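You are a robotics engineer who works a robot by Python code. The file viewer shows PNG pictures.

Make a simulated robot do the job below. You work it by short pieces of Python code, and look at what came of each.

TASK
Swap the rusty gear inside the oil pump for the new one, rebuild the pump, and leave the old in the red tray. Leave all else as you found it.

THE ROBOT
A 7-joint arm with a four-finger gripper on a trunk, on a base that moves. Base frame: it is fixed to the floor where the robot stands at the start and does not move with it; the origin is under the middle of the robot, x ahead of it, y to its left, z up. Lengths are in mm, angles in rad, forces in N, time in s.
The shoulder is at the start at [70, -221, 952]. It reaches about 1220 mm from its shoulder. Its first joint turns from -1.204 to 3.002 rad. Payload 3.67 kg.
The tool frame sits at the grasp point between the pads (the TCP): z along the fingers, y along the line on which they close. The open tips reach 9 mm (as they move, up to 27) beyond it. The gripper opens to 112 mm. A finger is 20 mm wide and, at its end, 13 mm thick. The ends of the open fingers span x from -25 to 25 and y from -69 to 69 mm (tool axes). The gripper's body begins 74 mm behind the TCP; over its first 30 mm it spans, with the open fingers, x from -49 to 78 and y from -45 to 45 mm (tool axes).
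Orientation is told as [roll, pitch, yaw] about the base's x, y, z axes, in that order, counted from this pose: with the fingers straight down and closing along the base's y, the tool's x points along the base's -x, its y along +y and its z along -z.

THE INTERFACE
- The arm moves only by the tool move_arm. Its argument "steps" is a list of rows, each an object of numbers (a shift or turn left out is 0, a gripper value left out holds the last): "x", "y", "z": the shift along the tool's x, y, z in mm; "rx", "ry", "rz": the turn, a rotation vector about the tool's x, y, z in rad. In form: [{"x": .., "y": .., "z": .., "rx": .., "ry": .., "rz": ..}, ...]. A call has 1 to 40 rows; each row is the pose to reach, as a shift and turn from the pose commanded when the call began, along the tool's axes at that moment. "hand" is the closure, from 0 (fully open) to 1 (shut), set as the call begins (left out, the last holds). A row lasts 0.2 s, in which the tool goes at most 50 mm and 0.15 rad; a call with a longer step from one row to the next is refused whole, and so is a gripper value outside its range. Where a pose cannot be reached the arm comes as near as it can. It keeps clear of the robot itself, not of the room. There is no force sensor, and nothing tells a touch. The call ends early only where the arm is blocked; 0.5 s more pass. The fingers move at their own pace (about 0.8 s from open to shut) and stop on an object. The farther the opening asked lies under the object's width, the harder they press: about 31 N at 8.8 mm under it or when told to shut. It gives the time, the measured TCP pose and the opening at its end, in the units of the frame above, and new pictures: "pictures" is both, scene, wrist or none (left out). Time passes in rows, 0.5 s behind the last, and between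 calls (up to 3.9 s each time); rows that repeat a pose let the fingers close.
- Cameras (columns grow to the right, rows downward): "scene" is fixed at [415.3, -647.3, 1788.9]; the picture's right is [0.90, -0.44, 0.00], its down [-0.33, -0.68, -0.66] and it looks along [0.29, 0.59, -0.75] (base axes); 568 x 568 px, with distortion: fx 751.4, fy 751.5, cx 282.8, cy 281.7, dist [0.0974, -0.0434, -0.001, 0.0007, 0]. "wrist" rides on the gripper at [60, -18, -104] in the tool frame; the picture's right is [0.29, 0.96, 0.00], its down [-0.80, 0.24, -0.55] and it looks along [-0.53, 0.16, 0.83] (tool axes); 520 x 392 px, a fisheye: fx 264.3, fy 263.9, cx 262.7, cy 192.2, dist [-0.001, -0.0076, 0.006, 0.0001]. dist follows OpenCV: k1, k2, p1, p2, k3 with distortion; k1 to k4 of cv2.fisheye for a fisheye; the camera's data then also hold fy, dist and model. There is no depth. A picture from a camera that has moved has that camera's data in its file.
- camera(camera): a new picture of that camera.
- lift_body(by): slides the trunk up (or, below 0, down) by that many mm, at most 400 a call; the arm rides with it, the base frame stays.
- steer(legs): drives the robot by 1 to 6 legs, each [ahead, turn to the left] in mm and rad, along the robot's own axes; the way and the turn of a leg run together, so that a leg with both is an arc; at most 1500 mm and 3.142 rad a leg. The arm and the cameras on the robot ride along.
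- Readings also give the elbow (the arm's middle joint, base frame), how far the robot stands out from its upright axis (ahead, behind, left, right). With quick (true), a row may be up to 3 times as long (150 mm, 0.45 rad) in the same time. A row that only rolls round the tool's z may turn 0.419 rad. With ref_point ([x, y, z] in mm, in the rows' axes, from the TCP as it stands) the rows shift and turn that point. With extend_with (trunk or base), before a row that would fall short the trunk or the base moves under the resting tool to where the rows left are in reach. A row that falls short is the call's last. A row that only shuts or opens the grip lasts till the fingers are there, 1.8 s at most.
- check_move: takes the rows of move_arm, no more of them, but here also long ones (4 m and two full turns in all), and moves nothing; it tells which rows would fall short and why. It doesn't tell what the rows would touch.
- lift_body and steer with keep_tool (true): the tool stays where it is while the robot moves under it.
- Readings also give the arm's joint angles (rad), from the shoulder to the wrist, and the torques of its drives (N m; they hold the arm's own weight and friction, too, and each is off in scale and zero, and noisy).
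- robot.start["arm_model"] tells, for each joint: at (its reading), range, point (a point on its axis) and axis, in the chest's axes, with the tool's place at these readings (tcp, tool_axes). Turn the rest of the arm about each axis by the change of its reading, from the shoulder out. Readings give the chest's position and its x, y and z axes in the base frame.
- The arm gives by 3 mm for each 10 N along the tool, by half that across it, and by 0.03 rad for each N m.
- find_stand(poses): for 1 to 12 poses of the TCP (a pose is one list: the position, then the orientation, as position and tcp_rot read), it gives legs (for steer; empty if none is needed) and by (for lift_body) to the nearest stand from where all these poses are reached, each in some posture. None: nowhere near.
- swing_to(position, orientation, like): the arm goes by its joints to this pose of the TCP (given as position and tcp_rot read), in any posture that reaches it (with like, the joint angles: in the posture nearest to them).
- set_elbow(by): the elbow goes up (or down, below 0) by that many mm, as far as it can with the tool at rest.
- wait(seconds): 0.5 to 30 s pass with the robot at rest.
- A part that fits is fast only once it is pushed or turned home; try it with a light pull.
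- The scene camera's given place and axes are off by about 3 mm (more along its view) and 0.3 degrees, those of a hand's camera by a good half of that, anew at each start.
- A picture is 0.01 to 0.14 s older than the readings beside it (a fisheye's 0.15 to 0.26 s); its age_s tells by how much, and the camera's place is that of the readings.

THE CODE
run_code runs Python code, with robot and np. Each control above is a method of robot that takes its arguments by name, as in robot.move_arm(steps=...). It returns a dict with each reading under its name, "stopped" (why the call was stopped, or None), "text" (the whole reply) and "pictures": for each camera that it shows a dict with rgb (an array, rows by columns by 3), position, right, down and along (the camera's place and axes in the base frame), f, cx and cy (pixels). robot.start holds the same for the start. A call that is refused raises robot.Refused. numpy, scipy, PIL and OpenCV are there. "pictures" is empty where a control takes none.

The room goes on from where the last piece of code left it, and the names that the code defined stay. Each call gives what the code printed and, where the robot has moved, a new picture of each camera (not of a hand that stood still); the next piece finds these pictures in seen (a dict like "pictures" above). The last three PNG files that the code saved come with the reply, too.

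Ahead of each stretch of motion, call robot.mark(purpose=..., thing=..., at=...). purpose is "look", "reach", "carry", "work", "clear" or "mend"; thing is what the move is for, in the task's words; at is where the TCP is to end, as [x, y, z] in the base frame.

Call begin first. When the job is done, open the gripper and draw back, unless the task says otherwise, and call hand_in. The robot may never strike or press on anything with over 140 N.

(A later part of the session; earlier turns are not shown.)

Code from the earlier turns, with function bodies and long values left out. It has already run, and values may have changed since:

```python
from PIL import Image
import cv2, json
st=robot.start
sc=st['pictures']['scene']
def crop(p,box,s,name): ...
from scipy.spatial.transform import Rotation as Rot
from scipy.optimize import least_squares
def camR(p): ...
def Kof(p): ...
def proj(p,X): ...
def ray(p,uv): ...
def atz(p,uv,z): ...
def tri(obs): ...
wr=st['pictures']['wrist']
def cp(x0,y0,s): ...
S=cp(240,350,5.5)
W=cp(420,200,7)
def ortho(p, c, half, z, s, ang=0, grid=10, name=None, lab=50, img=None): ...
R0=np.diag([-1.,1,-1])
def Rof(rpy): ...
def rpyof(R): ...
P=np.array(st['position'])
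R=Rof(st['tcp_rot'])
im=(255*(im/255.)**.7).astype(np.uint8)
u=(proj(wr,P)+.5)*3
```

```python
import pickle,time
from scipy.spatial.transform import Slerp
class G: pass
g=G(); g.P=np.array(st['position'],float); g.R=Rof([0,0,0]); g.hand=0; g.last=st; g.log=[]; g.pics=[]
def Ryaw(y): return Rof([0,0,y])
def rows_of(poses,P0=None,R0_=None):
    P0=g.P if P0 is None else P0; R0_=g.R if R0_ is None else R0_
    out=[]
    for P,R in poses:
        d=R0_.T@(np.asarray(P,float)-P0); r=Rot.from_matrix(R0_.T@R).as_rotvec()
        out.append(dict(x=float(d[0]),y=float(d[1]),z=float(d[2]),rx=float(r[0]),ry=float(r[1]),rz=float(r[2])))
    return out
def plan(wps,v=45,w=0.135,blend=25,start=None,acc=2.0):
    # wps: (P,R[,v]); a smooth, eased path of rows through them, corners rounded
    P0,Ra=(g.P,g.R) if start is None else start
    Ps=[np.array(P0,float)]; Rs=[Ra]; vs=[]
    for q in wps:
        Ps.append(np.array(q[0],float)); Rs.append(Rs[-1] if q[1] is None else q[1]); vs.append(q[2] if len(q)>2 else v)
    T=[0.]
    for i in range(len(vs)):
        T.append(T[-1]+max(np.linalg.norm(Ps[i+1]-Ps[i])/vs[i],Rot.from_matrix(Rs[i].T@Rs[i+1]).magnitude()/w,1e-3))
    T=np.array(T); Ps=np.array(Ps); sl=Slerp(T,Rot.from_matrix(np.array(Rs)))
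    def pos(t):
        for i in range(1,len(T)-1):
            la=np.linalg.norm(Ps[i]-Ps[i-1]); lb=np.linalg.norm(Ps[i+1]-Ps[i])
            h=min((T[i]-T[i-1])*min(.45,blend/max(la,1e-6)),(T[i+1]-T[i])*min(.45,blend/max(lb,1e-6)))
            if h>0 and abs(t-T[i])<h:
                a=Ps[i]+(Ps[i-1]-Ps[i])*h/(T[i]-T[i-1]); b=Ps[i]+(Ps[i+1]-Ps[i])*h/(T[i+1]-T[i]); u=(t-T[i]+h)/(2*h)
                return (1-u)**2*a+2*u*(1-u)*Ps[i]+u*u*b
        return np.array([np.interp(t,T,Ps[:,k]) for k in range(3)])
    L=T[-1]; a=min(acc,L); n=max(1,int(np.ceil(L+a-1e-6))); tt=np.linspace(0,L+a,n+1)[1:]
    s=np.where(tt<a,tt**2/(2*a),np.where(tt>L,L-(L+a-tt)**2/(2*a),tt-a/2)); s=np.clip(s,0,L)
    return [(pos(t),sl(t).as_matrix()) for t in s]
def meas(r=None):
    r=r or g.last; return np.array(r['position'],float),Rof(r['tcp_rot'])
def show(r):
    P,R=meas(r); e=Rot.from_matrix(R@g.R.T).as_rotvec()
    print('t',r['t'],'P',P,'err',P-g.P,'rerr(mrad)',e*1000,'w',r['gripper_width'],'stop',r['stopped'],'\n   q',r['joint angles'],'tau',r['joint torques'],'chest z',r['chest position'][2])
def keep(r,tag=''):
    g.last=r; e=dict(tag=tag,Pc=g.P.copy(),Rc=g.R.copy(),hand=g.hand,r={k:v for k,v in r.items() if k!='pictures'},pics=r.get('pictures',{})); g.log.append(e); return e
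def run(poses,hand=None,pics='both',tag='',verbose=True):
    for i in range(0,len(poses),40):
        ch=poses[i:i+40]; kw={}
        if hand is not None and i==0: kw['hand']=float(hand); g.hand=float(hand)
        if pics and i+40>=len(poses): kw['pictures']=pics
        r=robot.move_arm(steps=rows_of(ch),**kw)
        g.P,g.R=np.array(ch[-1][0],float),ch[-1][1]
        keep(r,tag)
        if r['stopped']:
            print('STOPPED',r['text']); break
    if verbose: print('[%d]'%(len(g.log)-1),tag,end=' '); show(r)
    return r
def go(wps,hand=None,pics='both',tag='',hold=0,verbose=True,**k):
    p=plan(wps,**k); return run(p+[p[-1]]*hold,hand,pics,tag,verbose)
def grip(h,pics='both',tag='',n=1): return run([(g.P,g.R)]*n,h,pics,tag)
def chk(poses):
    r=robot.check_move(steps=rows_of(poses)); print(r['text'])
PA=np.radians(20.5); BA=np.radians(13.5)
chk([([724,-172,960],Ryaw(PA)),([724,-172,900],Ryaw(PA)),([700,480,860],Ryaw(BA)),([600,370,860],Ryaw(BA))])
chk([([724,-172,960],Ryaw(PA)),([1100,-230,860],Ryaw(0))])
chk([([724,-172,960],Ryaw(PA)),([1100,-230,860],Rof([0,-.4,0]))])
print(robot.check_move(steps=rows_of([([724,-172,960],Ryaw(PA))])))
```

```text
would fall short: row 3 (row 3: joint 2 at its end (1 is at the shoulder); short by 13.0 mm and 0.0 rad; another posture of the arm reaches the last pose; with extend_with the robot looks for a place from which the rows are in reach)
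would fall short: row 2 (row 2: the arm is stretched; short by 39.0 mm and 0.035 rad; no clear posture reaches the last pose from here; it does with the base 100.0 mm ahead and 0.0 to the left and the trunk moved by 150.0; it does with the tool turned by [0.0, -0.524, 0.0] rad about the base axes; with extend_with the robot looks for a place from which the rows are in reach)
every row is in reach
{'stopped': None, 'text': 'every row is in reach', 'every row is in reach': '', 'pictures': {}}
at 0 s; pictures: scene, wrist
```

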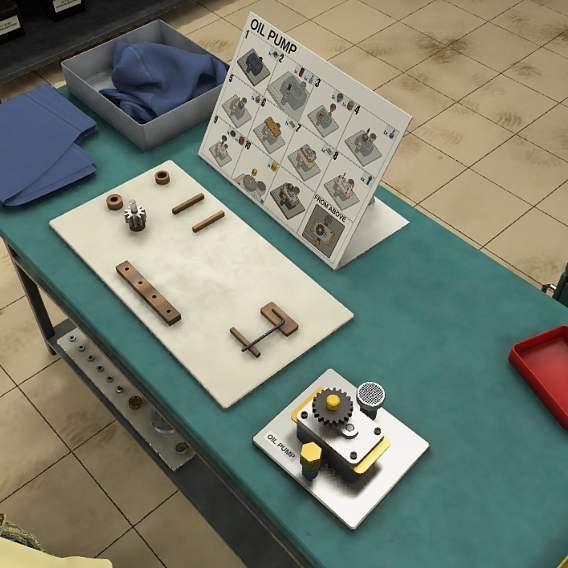

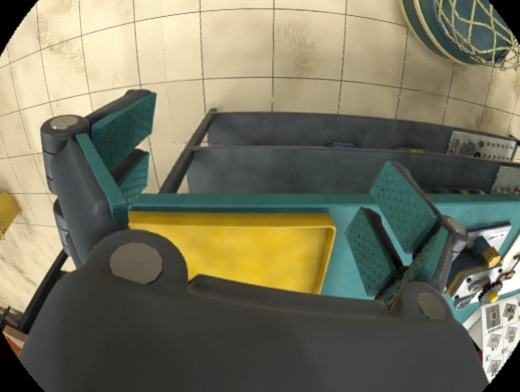

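```python
am=st['arm_model']; q0=np.array(am['at']); AX=np.array(am['axis']); AX/=np.linalg.norm(AX,axis=1)[:,None]; PT=np.array(am['point']); RG=np.array(am['range'])
TA=np.array(am['tool_axes']).T; u_,_,v_=np.linalg.svd(TA); TA=u_@v_
def fk(q,chest=None,all=False):
    Rr=np.eye(3); t=np.zeros(3); pts=[]
    for i in range(7):
        Ri=Rot.from_rotvec(AX[i]*(q[i]-q0[i])).as_matrix()
        pts.append(Rr@PT[i]+t); t=t+Rr@(PT[i]-Ri@PT[i]); Rr=Rr@Ri
    P=Rr@np.array(am['tcp'])+t; R=Rr@TA
    c=np.array(g.last['chest position'] if chest is None else chest)
    return (P+c,R,np.array(pts)+c) if all else (P+c,R)
def ik(P,R,qs,wq=0.3,chest=None):
    def f(q):
        p,r=fk(q,chest); return np.r_[p-P,300*Rot.from_matrix(r@R.T).as_rotvec(),wq*(q-qs)]
    s=least_squares(f,np.clip(qs,RG[:,0]+.021,RG[:,1]-.021),bounds=(RG[:,0]+.02,RG[:,1]-.02)); return s.x,np.linalg.norm(s.fun[:6])
q=q0
for P in([724,-172,960],[730,200,830],[730,355,830],[610,370,880],[700,470,850]):
    q,e=ik(np.array(P),Ryaw(BA),q); print(P,q,e,fk(q,all=True)[2][3])
for P in([730,355,830],[610,370,880],[560,280,840]):
    chk([([724,-172,960],Ryaw(PA)),(P,Ryaw(BA))])
print(fk(st['joint angles']))
```

```text
[724, -172, 960] [ 2.74 -0.18 -0.07  1.76  0.23 -1.   -0.36] 0.00018452194657043615 [ 302.78 -129.02 1410.57]
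[730, 200, 830] [ 2.49 -0.38  0.43  1.48  0.02 -0.92  0.32] 0.0006098907486374018 [ 386.06  -13.34 1312.17]
[730, 355, 830] [ 2.23 -0.38  0.77  1.14 -0.44 -1.14  0.72] 0.0008420234174382746 [ 459.34   -3.9  1223.83]
[610, 370, 880] [ 2.44 -0.36  0.89  1.39 -0.39 -1.07  0.85] 0.0001754282220760466 [ 395.73  -11.48 1302.33]
[700, 470, 850] [ 1.76 -0.38  1.57  0.91 -1.39 -1.6   1.06] 10.467752648685714 [ 531.32    6.29 1040.17]
every row is in reach
every row is in reach
every row is in reach
(array([ 574.74, -666.54,  954.06]), array([[-1.,  0., -0.],
       [ 0.,  1.,  0.],
       [ 0.,  0., -1.]]))
at 0 s; pictures: scene, wrist
```

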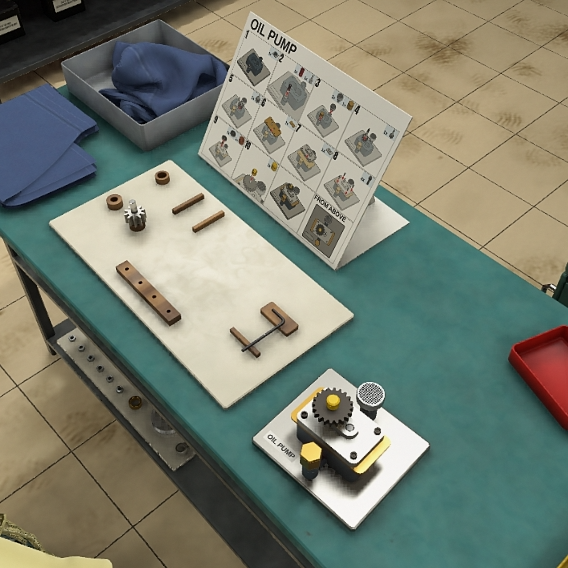

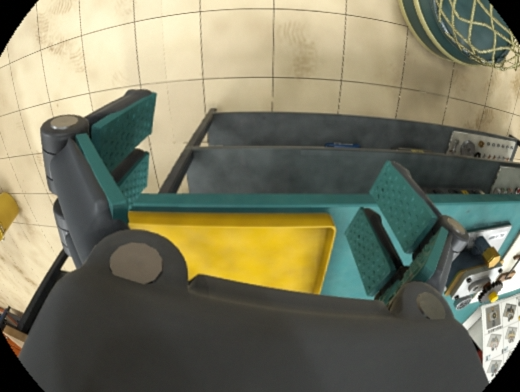

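```python
robot.mark(purpose='reach',thing='yellow cap of the oil pump',at=[724.6,-171.7,908])
r=go([([715,-240,940],Ryaw(PA))],hand=0.5,tag='way in')
def big(e=-1,cam='wrist',box=None,s=3,name='a.png',gam=.75,pts=None,lines=None):
    p=g.log[e]['pics'][cam] if isinstance(e,int) else e
    h,w=p['rgb'].shape[:2]; box=box or (0,0,w,h); box=tuple(int(b) for b in box)
    im=Image.fromarray(p['rgb']).crop(box); im=np.array(im.resize((int(im.width*s),int(im.height*s)),Image.BICUBIC))
    im=(255*(im/255.)**gam).astype(np.uint8).copy()
    f=lambda X:(((proj(p,X)-box[:2]+.5)*s-.5)*16).round().astype(np.int32)
    if pts is not None:
        for u in f(np.array(pts)): cv2.circle(im,tuple(int(a) for a in u),32,(255,0,0),-1,cv2.LINE_AA,4)
    if lines is not None:
        for i,l in enumerate(lines): cv2.polylines(im,[f(np.array(l))],False,[(255,0,0),(0,255,0),(0,255,255),(255,0,255)][i%4],1,cv2.LINE_AA,4)
    if name: Image.fromarray(im).save(name)
    return im
big()
p=r['pictures']['wrist']; P,R=meas(); print(R.T@(p['position']-P), camR(p)@R, fk(r['joint angles'])[0])
```

```text
[0] way in t 2.9 P [ 715.1 -241.7  940.6] err [ 0.1 -1.7  0.6] rerr(mrad) [-2.81 -1.05 -3.79] w 55.8 stop None 
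   q [2.737, -0.072, -0.101, 1.801, 0.127, -0.944, -0.494] tau [37.96, -0.82, -4.51, -15.94, 0.17, 0.13, 0.02] chest z 950.9
[  59.56  -19.56 -105.64] [[ 0.29  0.96  0.  ]
 [-0.8   0.24 -0.55]
 [-0.53  0.16  0.83]] [ 715.73 -239.48  941.55]
at 3 s; pictures: scene, wrist, a.png
```

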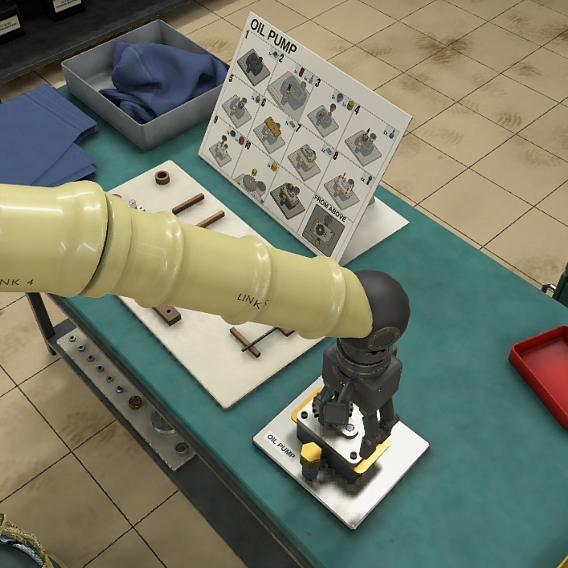

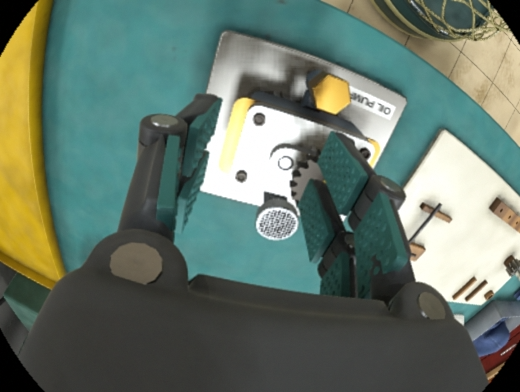

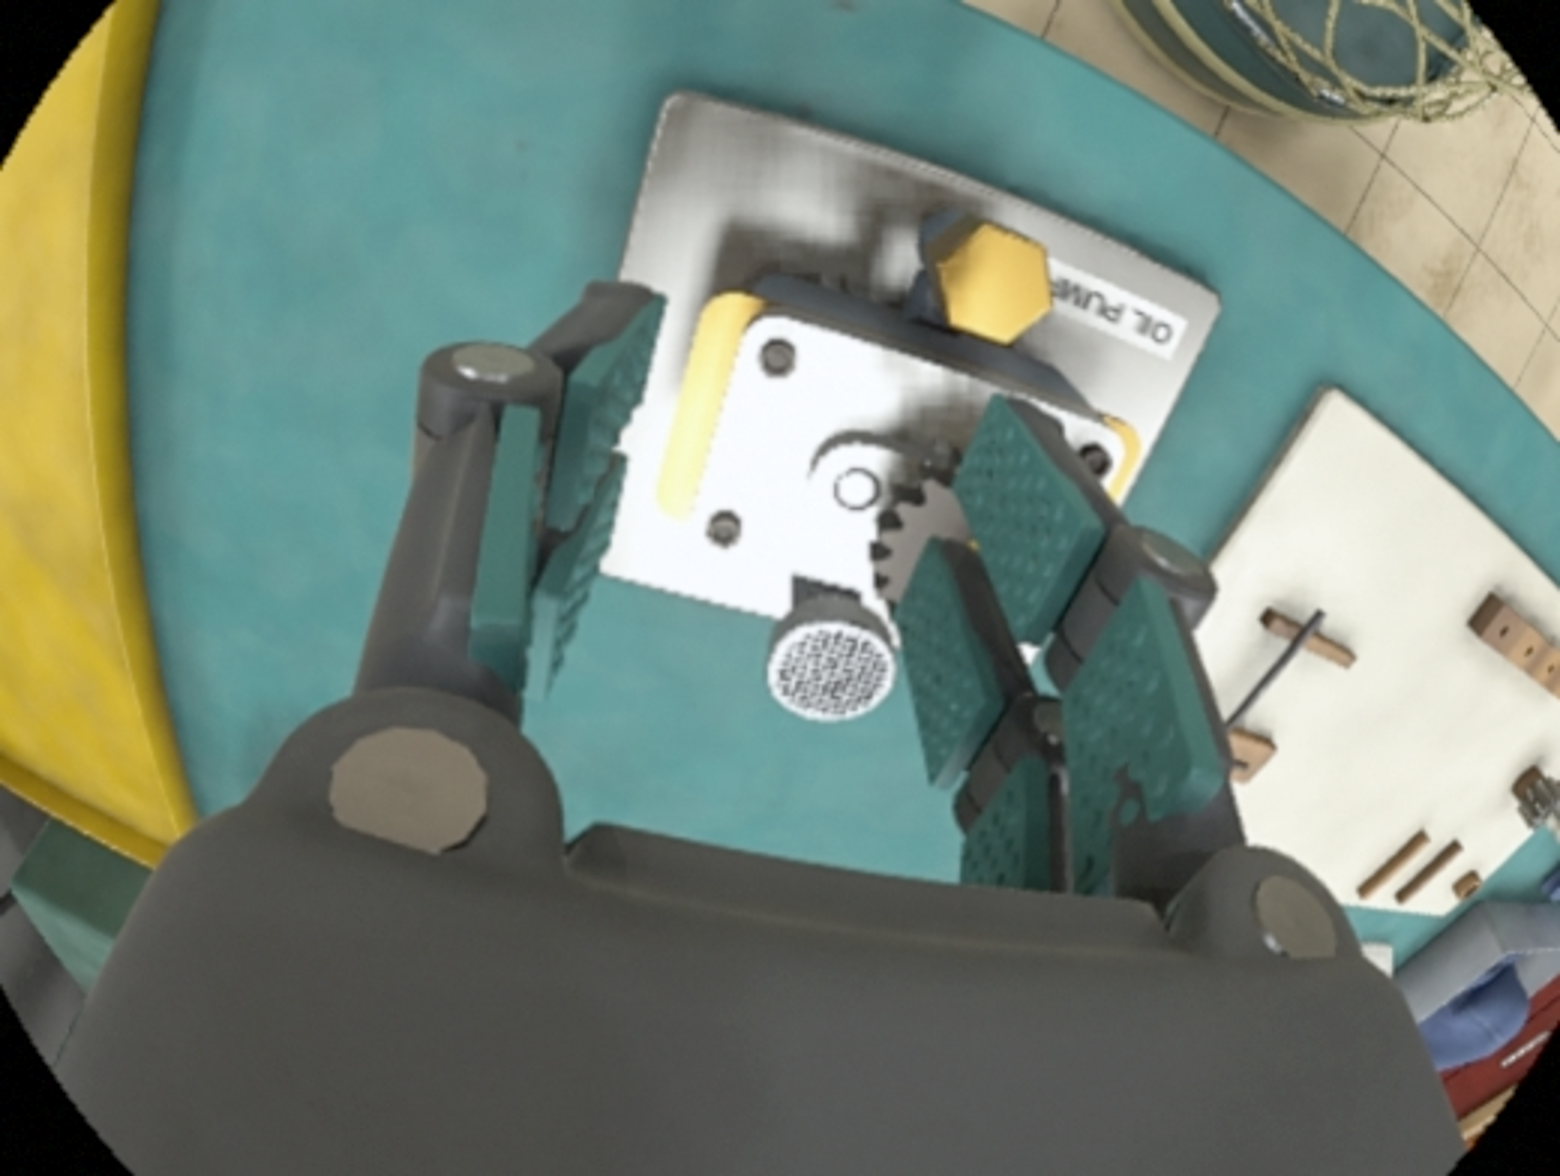

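```python
def snap(tag=None,both=True):
    e=g.log[-1]
    for c in (('wrist','scene') if both else ('wrist',)):
        r=robot.camera(camera=c); e['pics'][c]=r['pictures'][c]
    return r
old=g.log[-1]['pics']['wrist']
r=snap(); print({k:v for k,v in r.items() if k!='pictures'})
p=g.log[-1]['pics']['wrist']; print(old['position'],p['position'],seen['wrist']['position'], np.abs(old['rgb'].astype(int)-p['rgb']).mean(),np.abs(seen['wrist']['rgb'].astype(int)-p['rgb']).mean())
big(box=(210,80,330,200),s=10,gam=.8)
big(box=(310,110,400,200),s=10,gam=.6,name='b.png')
big(cam='scene',box=(290,260,430,490),s=5,gam=.6,name='c.png');
```

```text
{'stopped': None, 'text': 'taken', 'taken': ''}
[ 665.9 -280.4 1046.3] [ 665.9 -280.4 1046.3] [ 665.9 -280.4 1046.3] 16.237001242804816 7.977158555729984
at 3 s; pictures: a.png, b.png, c.png
```

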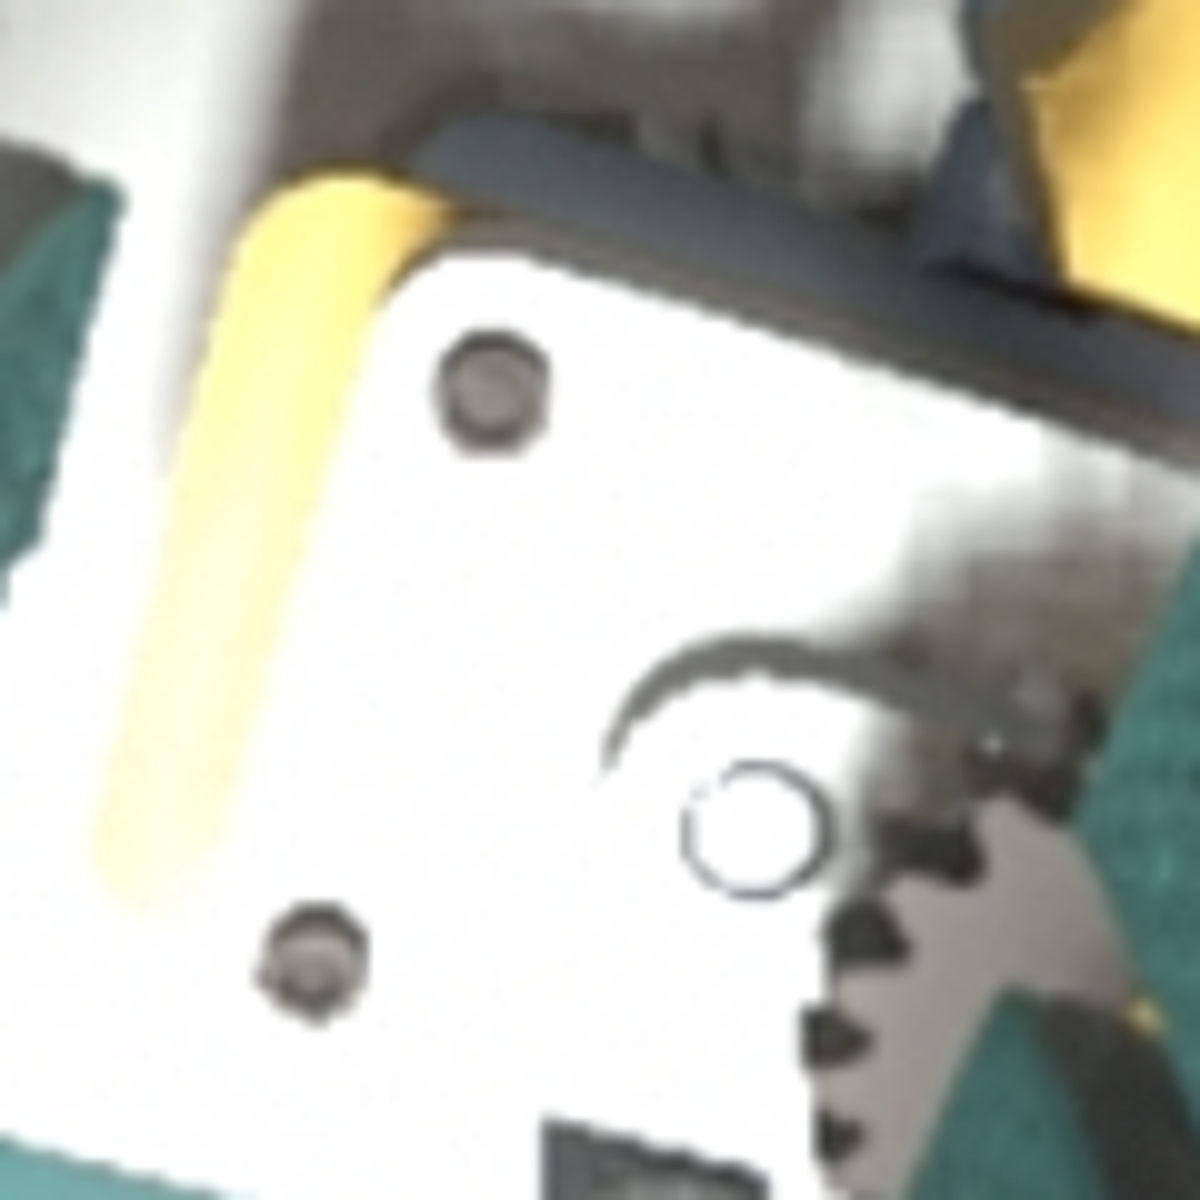

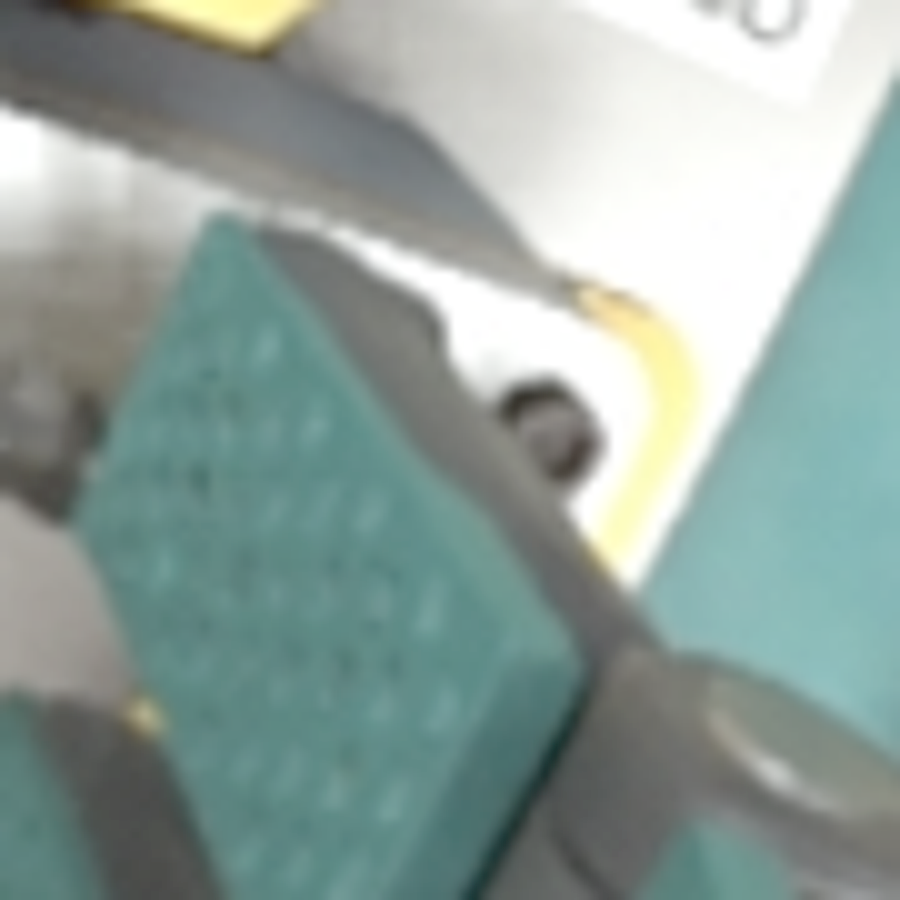

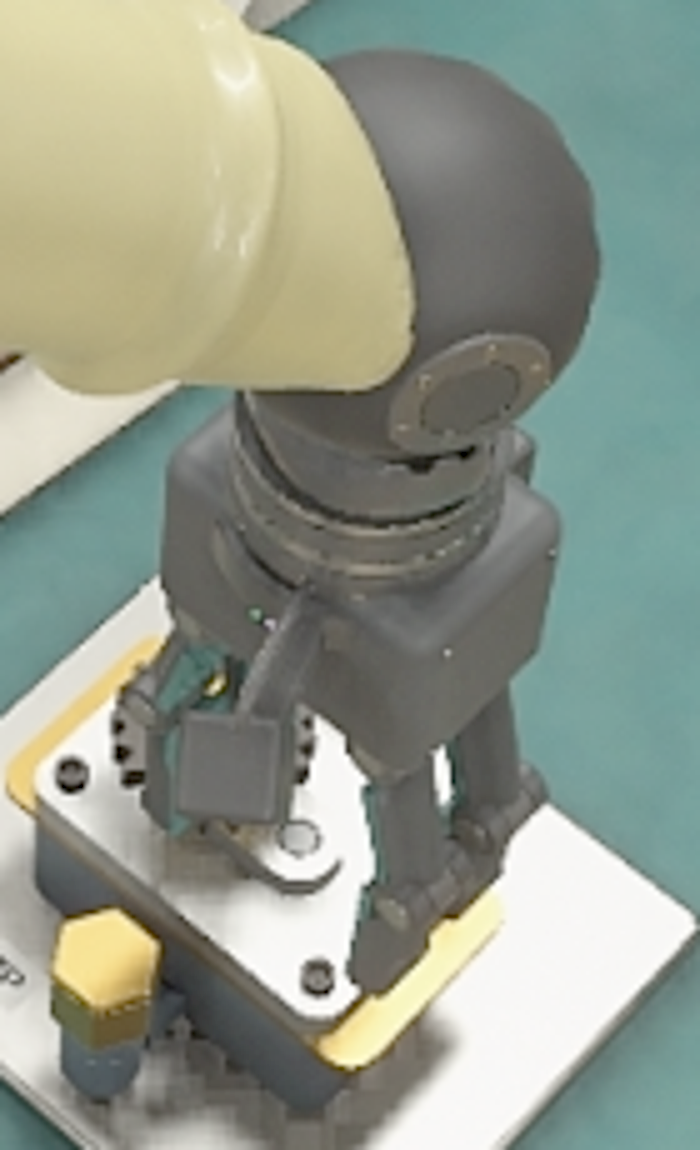

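```python
w1=g.log[0]['pics']['wrist']; A=cp(210,80,10)
for n,a,b in [('bNR',(623,580),(493,395)),('bFR',(756,443),(313,962)),('idler',(604,425),(755,830))]:
    print(n,*tri([(sc,S(*a)),(w1,A(*b))]))
def hw(w): return float(np.clip(1-w/111.8,0,1))
r=go([([724.6,-171.7,936],Ryaw(PA))],hand=hw(40),tag='over cap',v=35,hold=1)
big();
```

```text
bNR [ 712.36 -250.34  875.24] [array([-0.8,  0.2]), array([-1.2,  1. ])]
bFR [ 763.21 -229.7   864.6 ] [array([-0.8,  2. ]), array([0. , 3.7])]
idler [ 718.05 -225.95  904.55] [array([-1.2,  0.9]), array([-1.6,  2.8])]
[1] over cap t 4.2 P [ 725.3 -173.3  935.7] err [ 0.7 -1.6 -0.3] rerr(mrad) [-4.69 -1.74 -3.79] w 39.9 stop None 
   q [2.721, -0.141, -0.03, 1.775, 0.168, -0.949, -0.421] tau [40.09, 3.28, -4.33, -15.68, 0.12, 0.22, 0.03] chest z 950.9
at 4 s; pictures: scene, wrist, a.png
```

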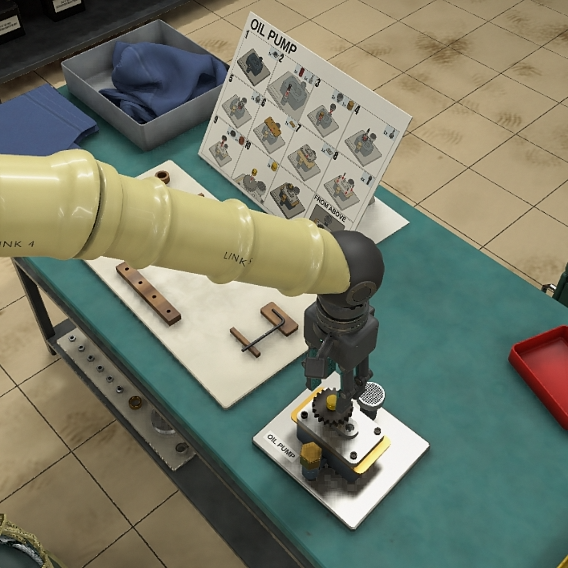

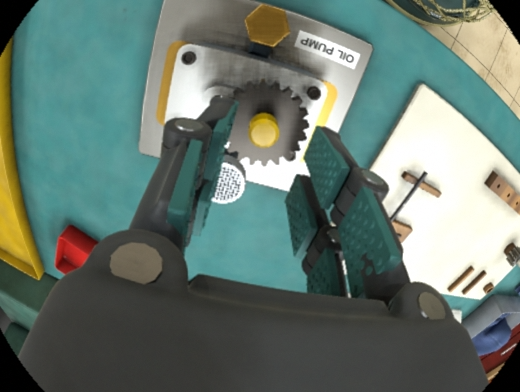

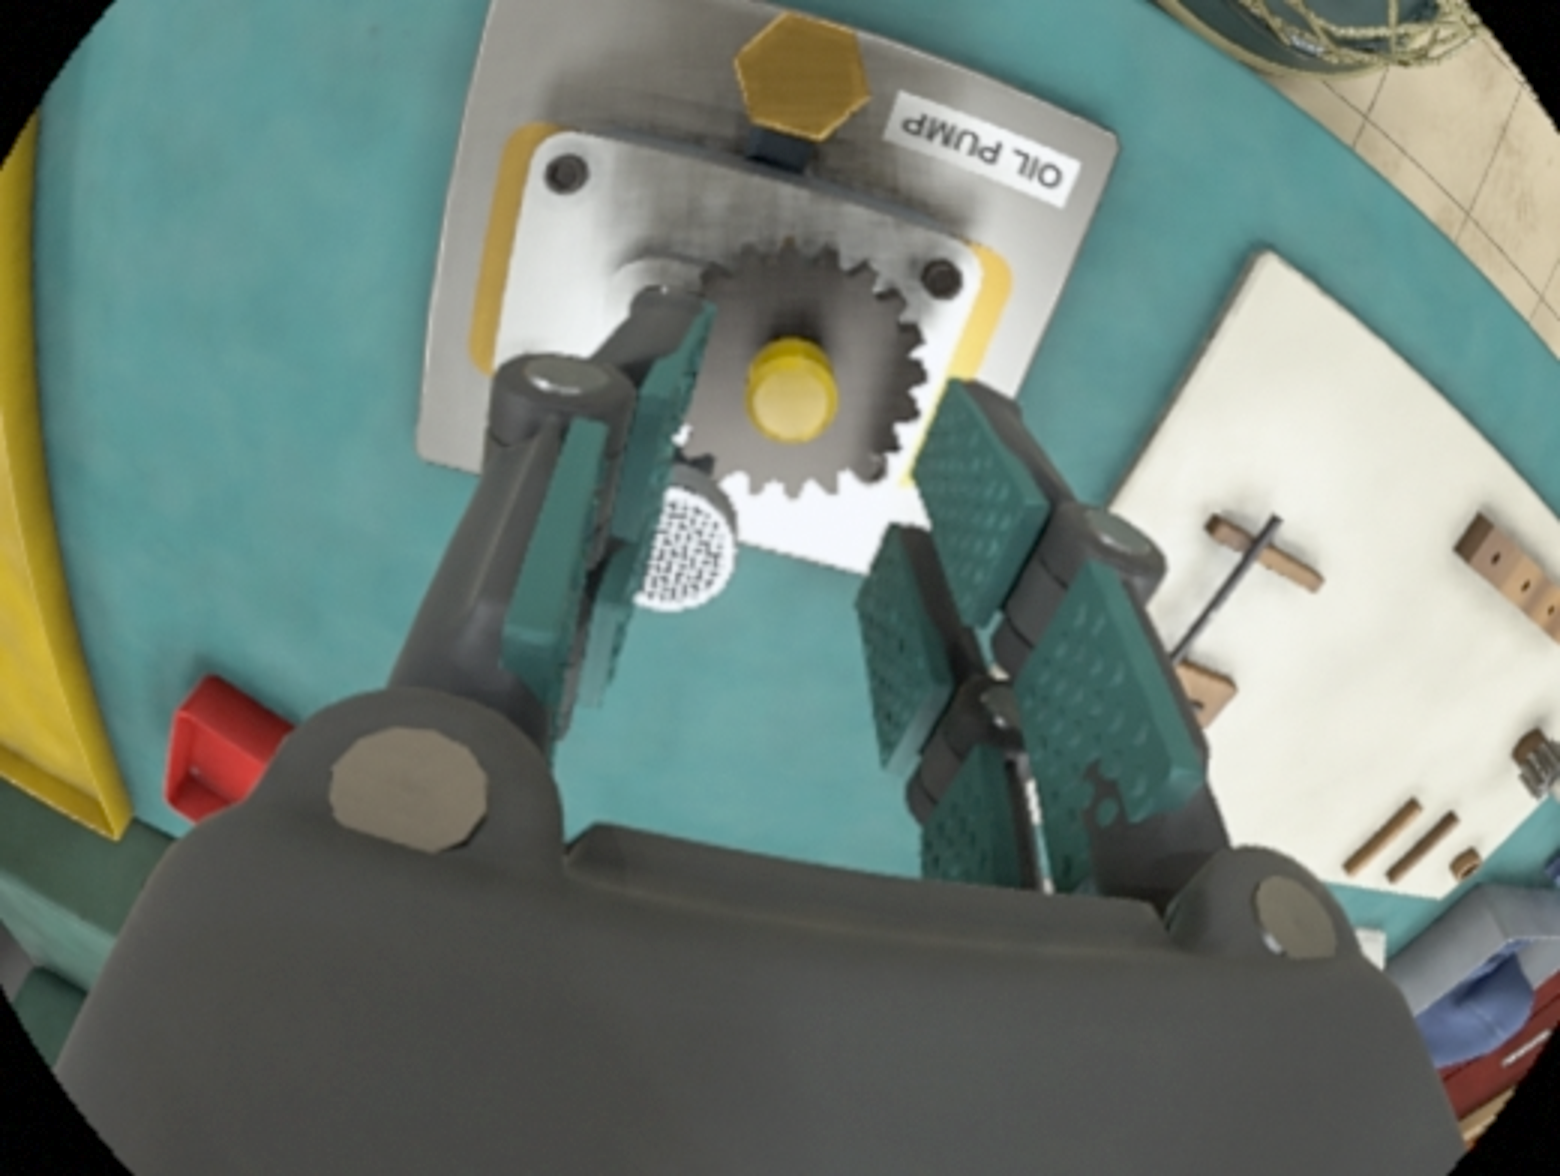

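```python
snap(); w2=g.log[1]['pics']['wrist']
ims=[]
for p in (wr,w1,w2):
    a=big(p,box=(270,110,400,250),s=5,name=None,gam=.7); ims.append(a)
Image.fromarray(np.hstack(ims)).save('a.png')
ims=[big(wr,box=(110,80,180,200),s=6,name=None),big(w1,box=(175,80,245,200),s=6,name=None),big(w2,box=(190,80,260,200),s=6,name=None)]
Image.fromarray(np.hstack(ims)).save('b.png')
for p,r in((wr,st),(w1,g.log[0]['r']),(w2,g.log[1]['r'])):
    P,R=meas(r); print(R.T@(p['position']-P), Rot.from_matrix(R.T@camR(p).T).as_rotvec()*1000)
for e in g.log[:2]:
    p=e['pics']['wrist'];P,R=e['Pc'],e['Rc']; print('cmd',R.T@(p['position']-P), Rot.from_matrix(R.T@camR(p).T).as_rotvec()*1000, fk(e['r']['joint angles'],e['r']['chest position'])[0]-P,e['r']['chest position'],e['r']['robot x, y, heading'])
```

```text
[  59.51  -20.1  -103.88] [-505.88 -376.46 1239.81]
[  59.56  -19.56 -105.64] [-502.89 -374.65 1238.75]
[  59.37  -19.52 -104.3 ] [-505.03 -374.59 1239.76]
cmd [  60.14  -20.65 -106.3 ] [-499.81 -377.56 1241.69] [0.73 0.52 1.55] [0.2, 1.5, 950.9] [-0.8, -3.2, -0.0]
cmd [  59.34  -20.52 -104.1 ] [-500.24 -378.71 1242.22] [1.49 0.3  0.28] [0.2, 1.3, 950.9] [-0.8, -3.2, -0.0]
at 4 s; pictures: a.png, b.png
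```

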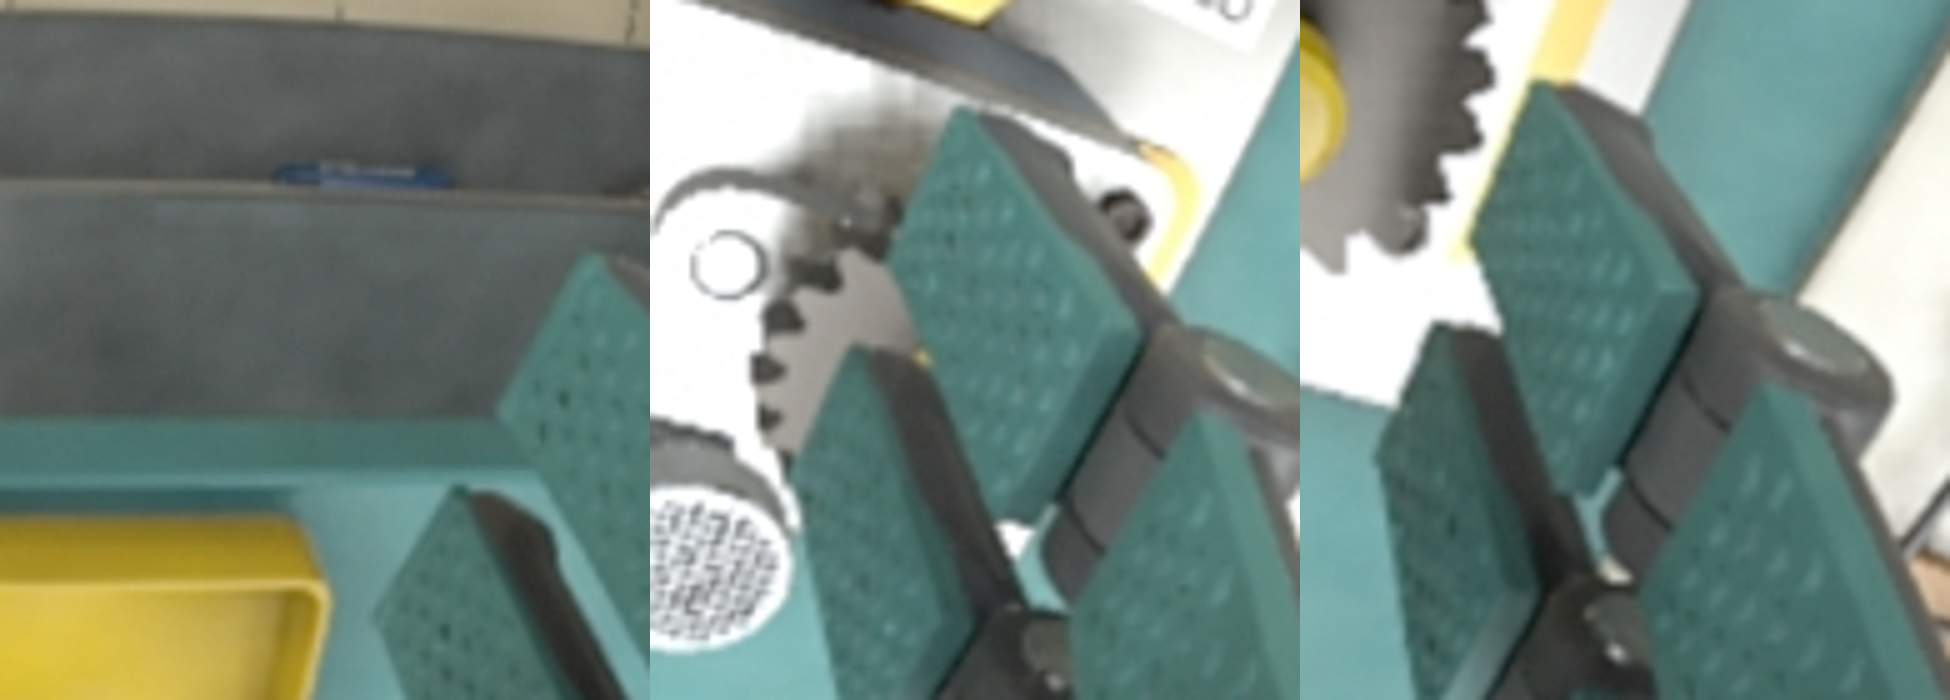

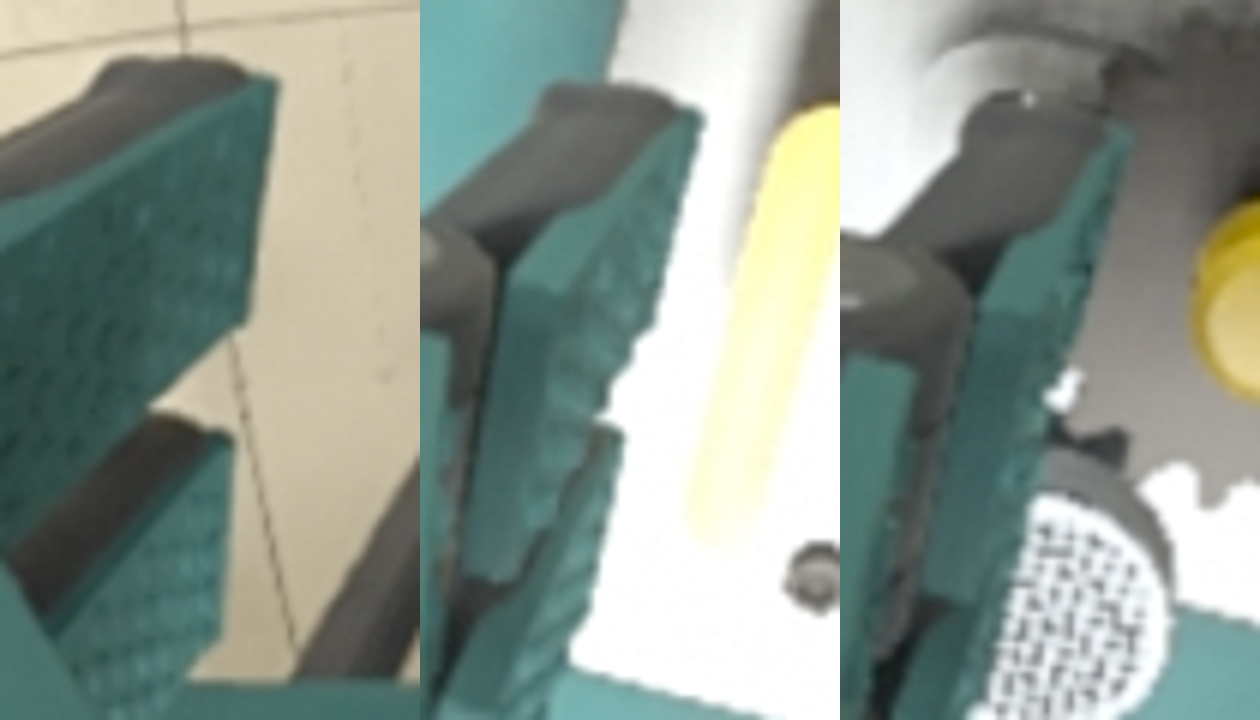

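```python
Rhe0=Rot.from_rotvec(np.array([-504.6,-375.2,1239.4])/1000).as_matrix()
def camtool(t,Rh):
    c=dict(wr); c['position']=np.array(t,float); c['right'],c['down'],c['along']=Rh.T; return c
def A5(i,X,Y): return cp(270,110,5)(X-650*i,Y)
def B6(i,X,Y): return cp([110,175,190][i],80,6)(X-420*i,Y)
fo=[(0,1,25,A5(0,585,252)),(0,1,5,A5(0,496,412)),(0,1,-5,A5(0,454,487)),(0,1,-25,A5(0,374,616)),
    (1,1,25,A5(1,956,106)),(1,1,5,A5(1,887,262)),(1,1,-5,A5(1,851,346)),(1,1,-25,A5(1,792,478)),
    (2,1,25,A5(2,1531,82)),(2,1,5,A5(2,1469,238)),(2,1,-5,A5(2,1433,323)),(2,1,-25,A5(2,1374,456)),
    (0,-1,25,B6(0,279,80)),(0,-1,5,B6(0,247,324)),(0,-1,-5,B6(0,233,436)),(0,-1,-25,B6(0,220,640)),
    (1,-1,25,B6(1,704,112)),(1,-1,-5,B6(1,624,430)),(2,-1,25,B6(2,1135,126))]
Wd=[111.8,55.8,39.9]
def ff(x):
    c=camtool(x[:3],Rot.from_rotvec(x[3:6]/1000).as_matrix()@Rhe0); o=[]
    for i,s,xx,uv in fo:
        X=np.sign(xx)*(x[9] if abs(xx)>10 else x[10]); o+=list((proj(c,[X,s*(Wd[i]/2+x[11+i]),x[6+i]])-uv)/.4)
    return np.r_[o,(x[:3]-[59.5,-19.7,-104.5])/1.7,x[3:6]/3,(x[9]-25)/.5,(x[10]-5)/.5,x[11:14]/1.5]
s=least_squares(ff,np.r_[59.5,-19.7,-104.5,0,0,0,9,25,26,25,5,0,0,0]); print(s.x,'\n',s.fun,'\n',np.sqrt(np.diag(np.linalg.inv(s.jac.T@s.jac))))
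big(w2,box=(140,0,390,210),s=6,name='a.png'); big(w1,box=(190,20,420,250),s=6,name='b.png',gam=1.1);
```

```text
[  58.47  -18.54 -104.5    -1.86    1.47   -2.37    5.17   21.87   22.92   24.89    5.25    0.68    0.89    0.61] 
 [ 0.38  0.97  1.15 -0.66 -0.49  0.24 -0.49  0.48  0.74 -0.6   0.16  1.23  0.33 -1.21 -1.26  0.24  1.23 -2.53 -1.25  0.74 -0.13 -1.47  0.17  0.69
 -0.27  0.56 -0.15 -0.93  0.87  1.36  0.59 -1.58 -0.53 -0.8   0.7   0.55 -1.36  2.62 -0.61  0.69  0.   -0.62  0.49 -0.79 -0.22  0.51  0.46  0.6
  0.41] 
 [0.8  0.44 1.7  2.41 2.69 1.37 2.25 2.42 2.44 0.33 0.1  0.75 0.39 0.3 ]
at 4 s; pictures: a.png, b.png
```

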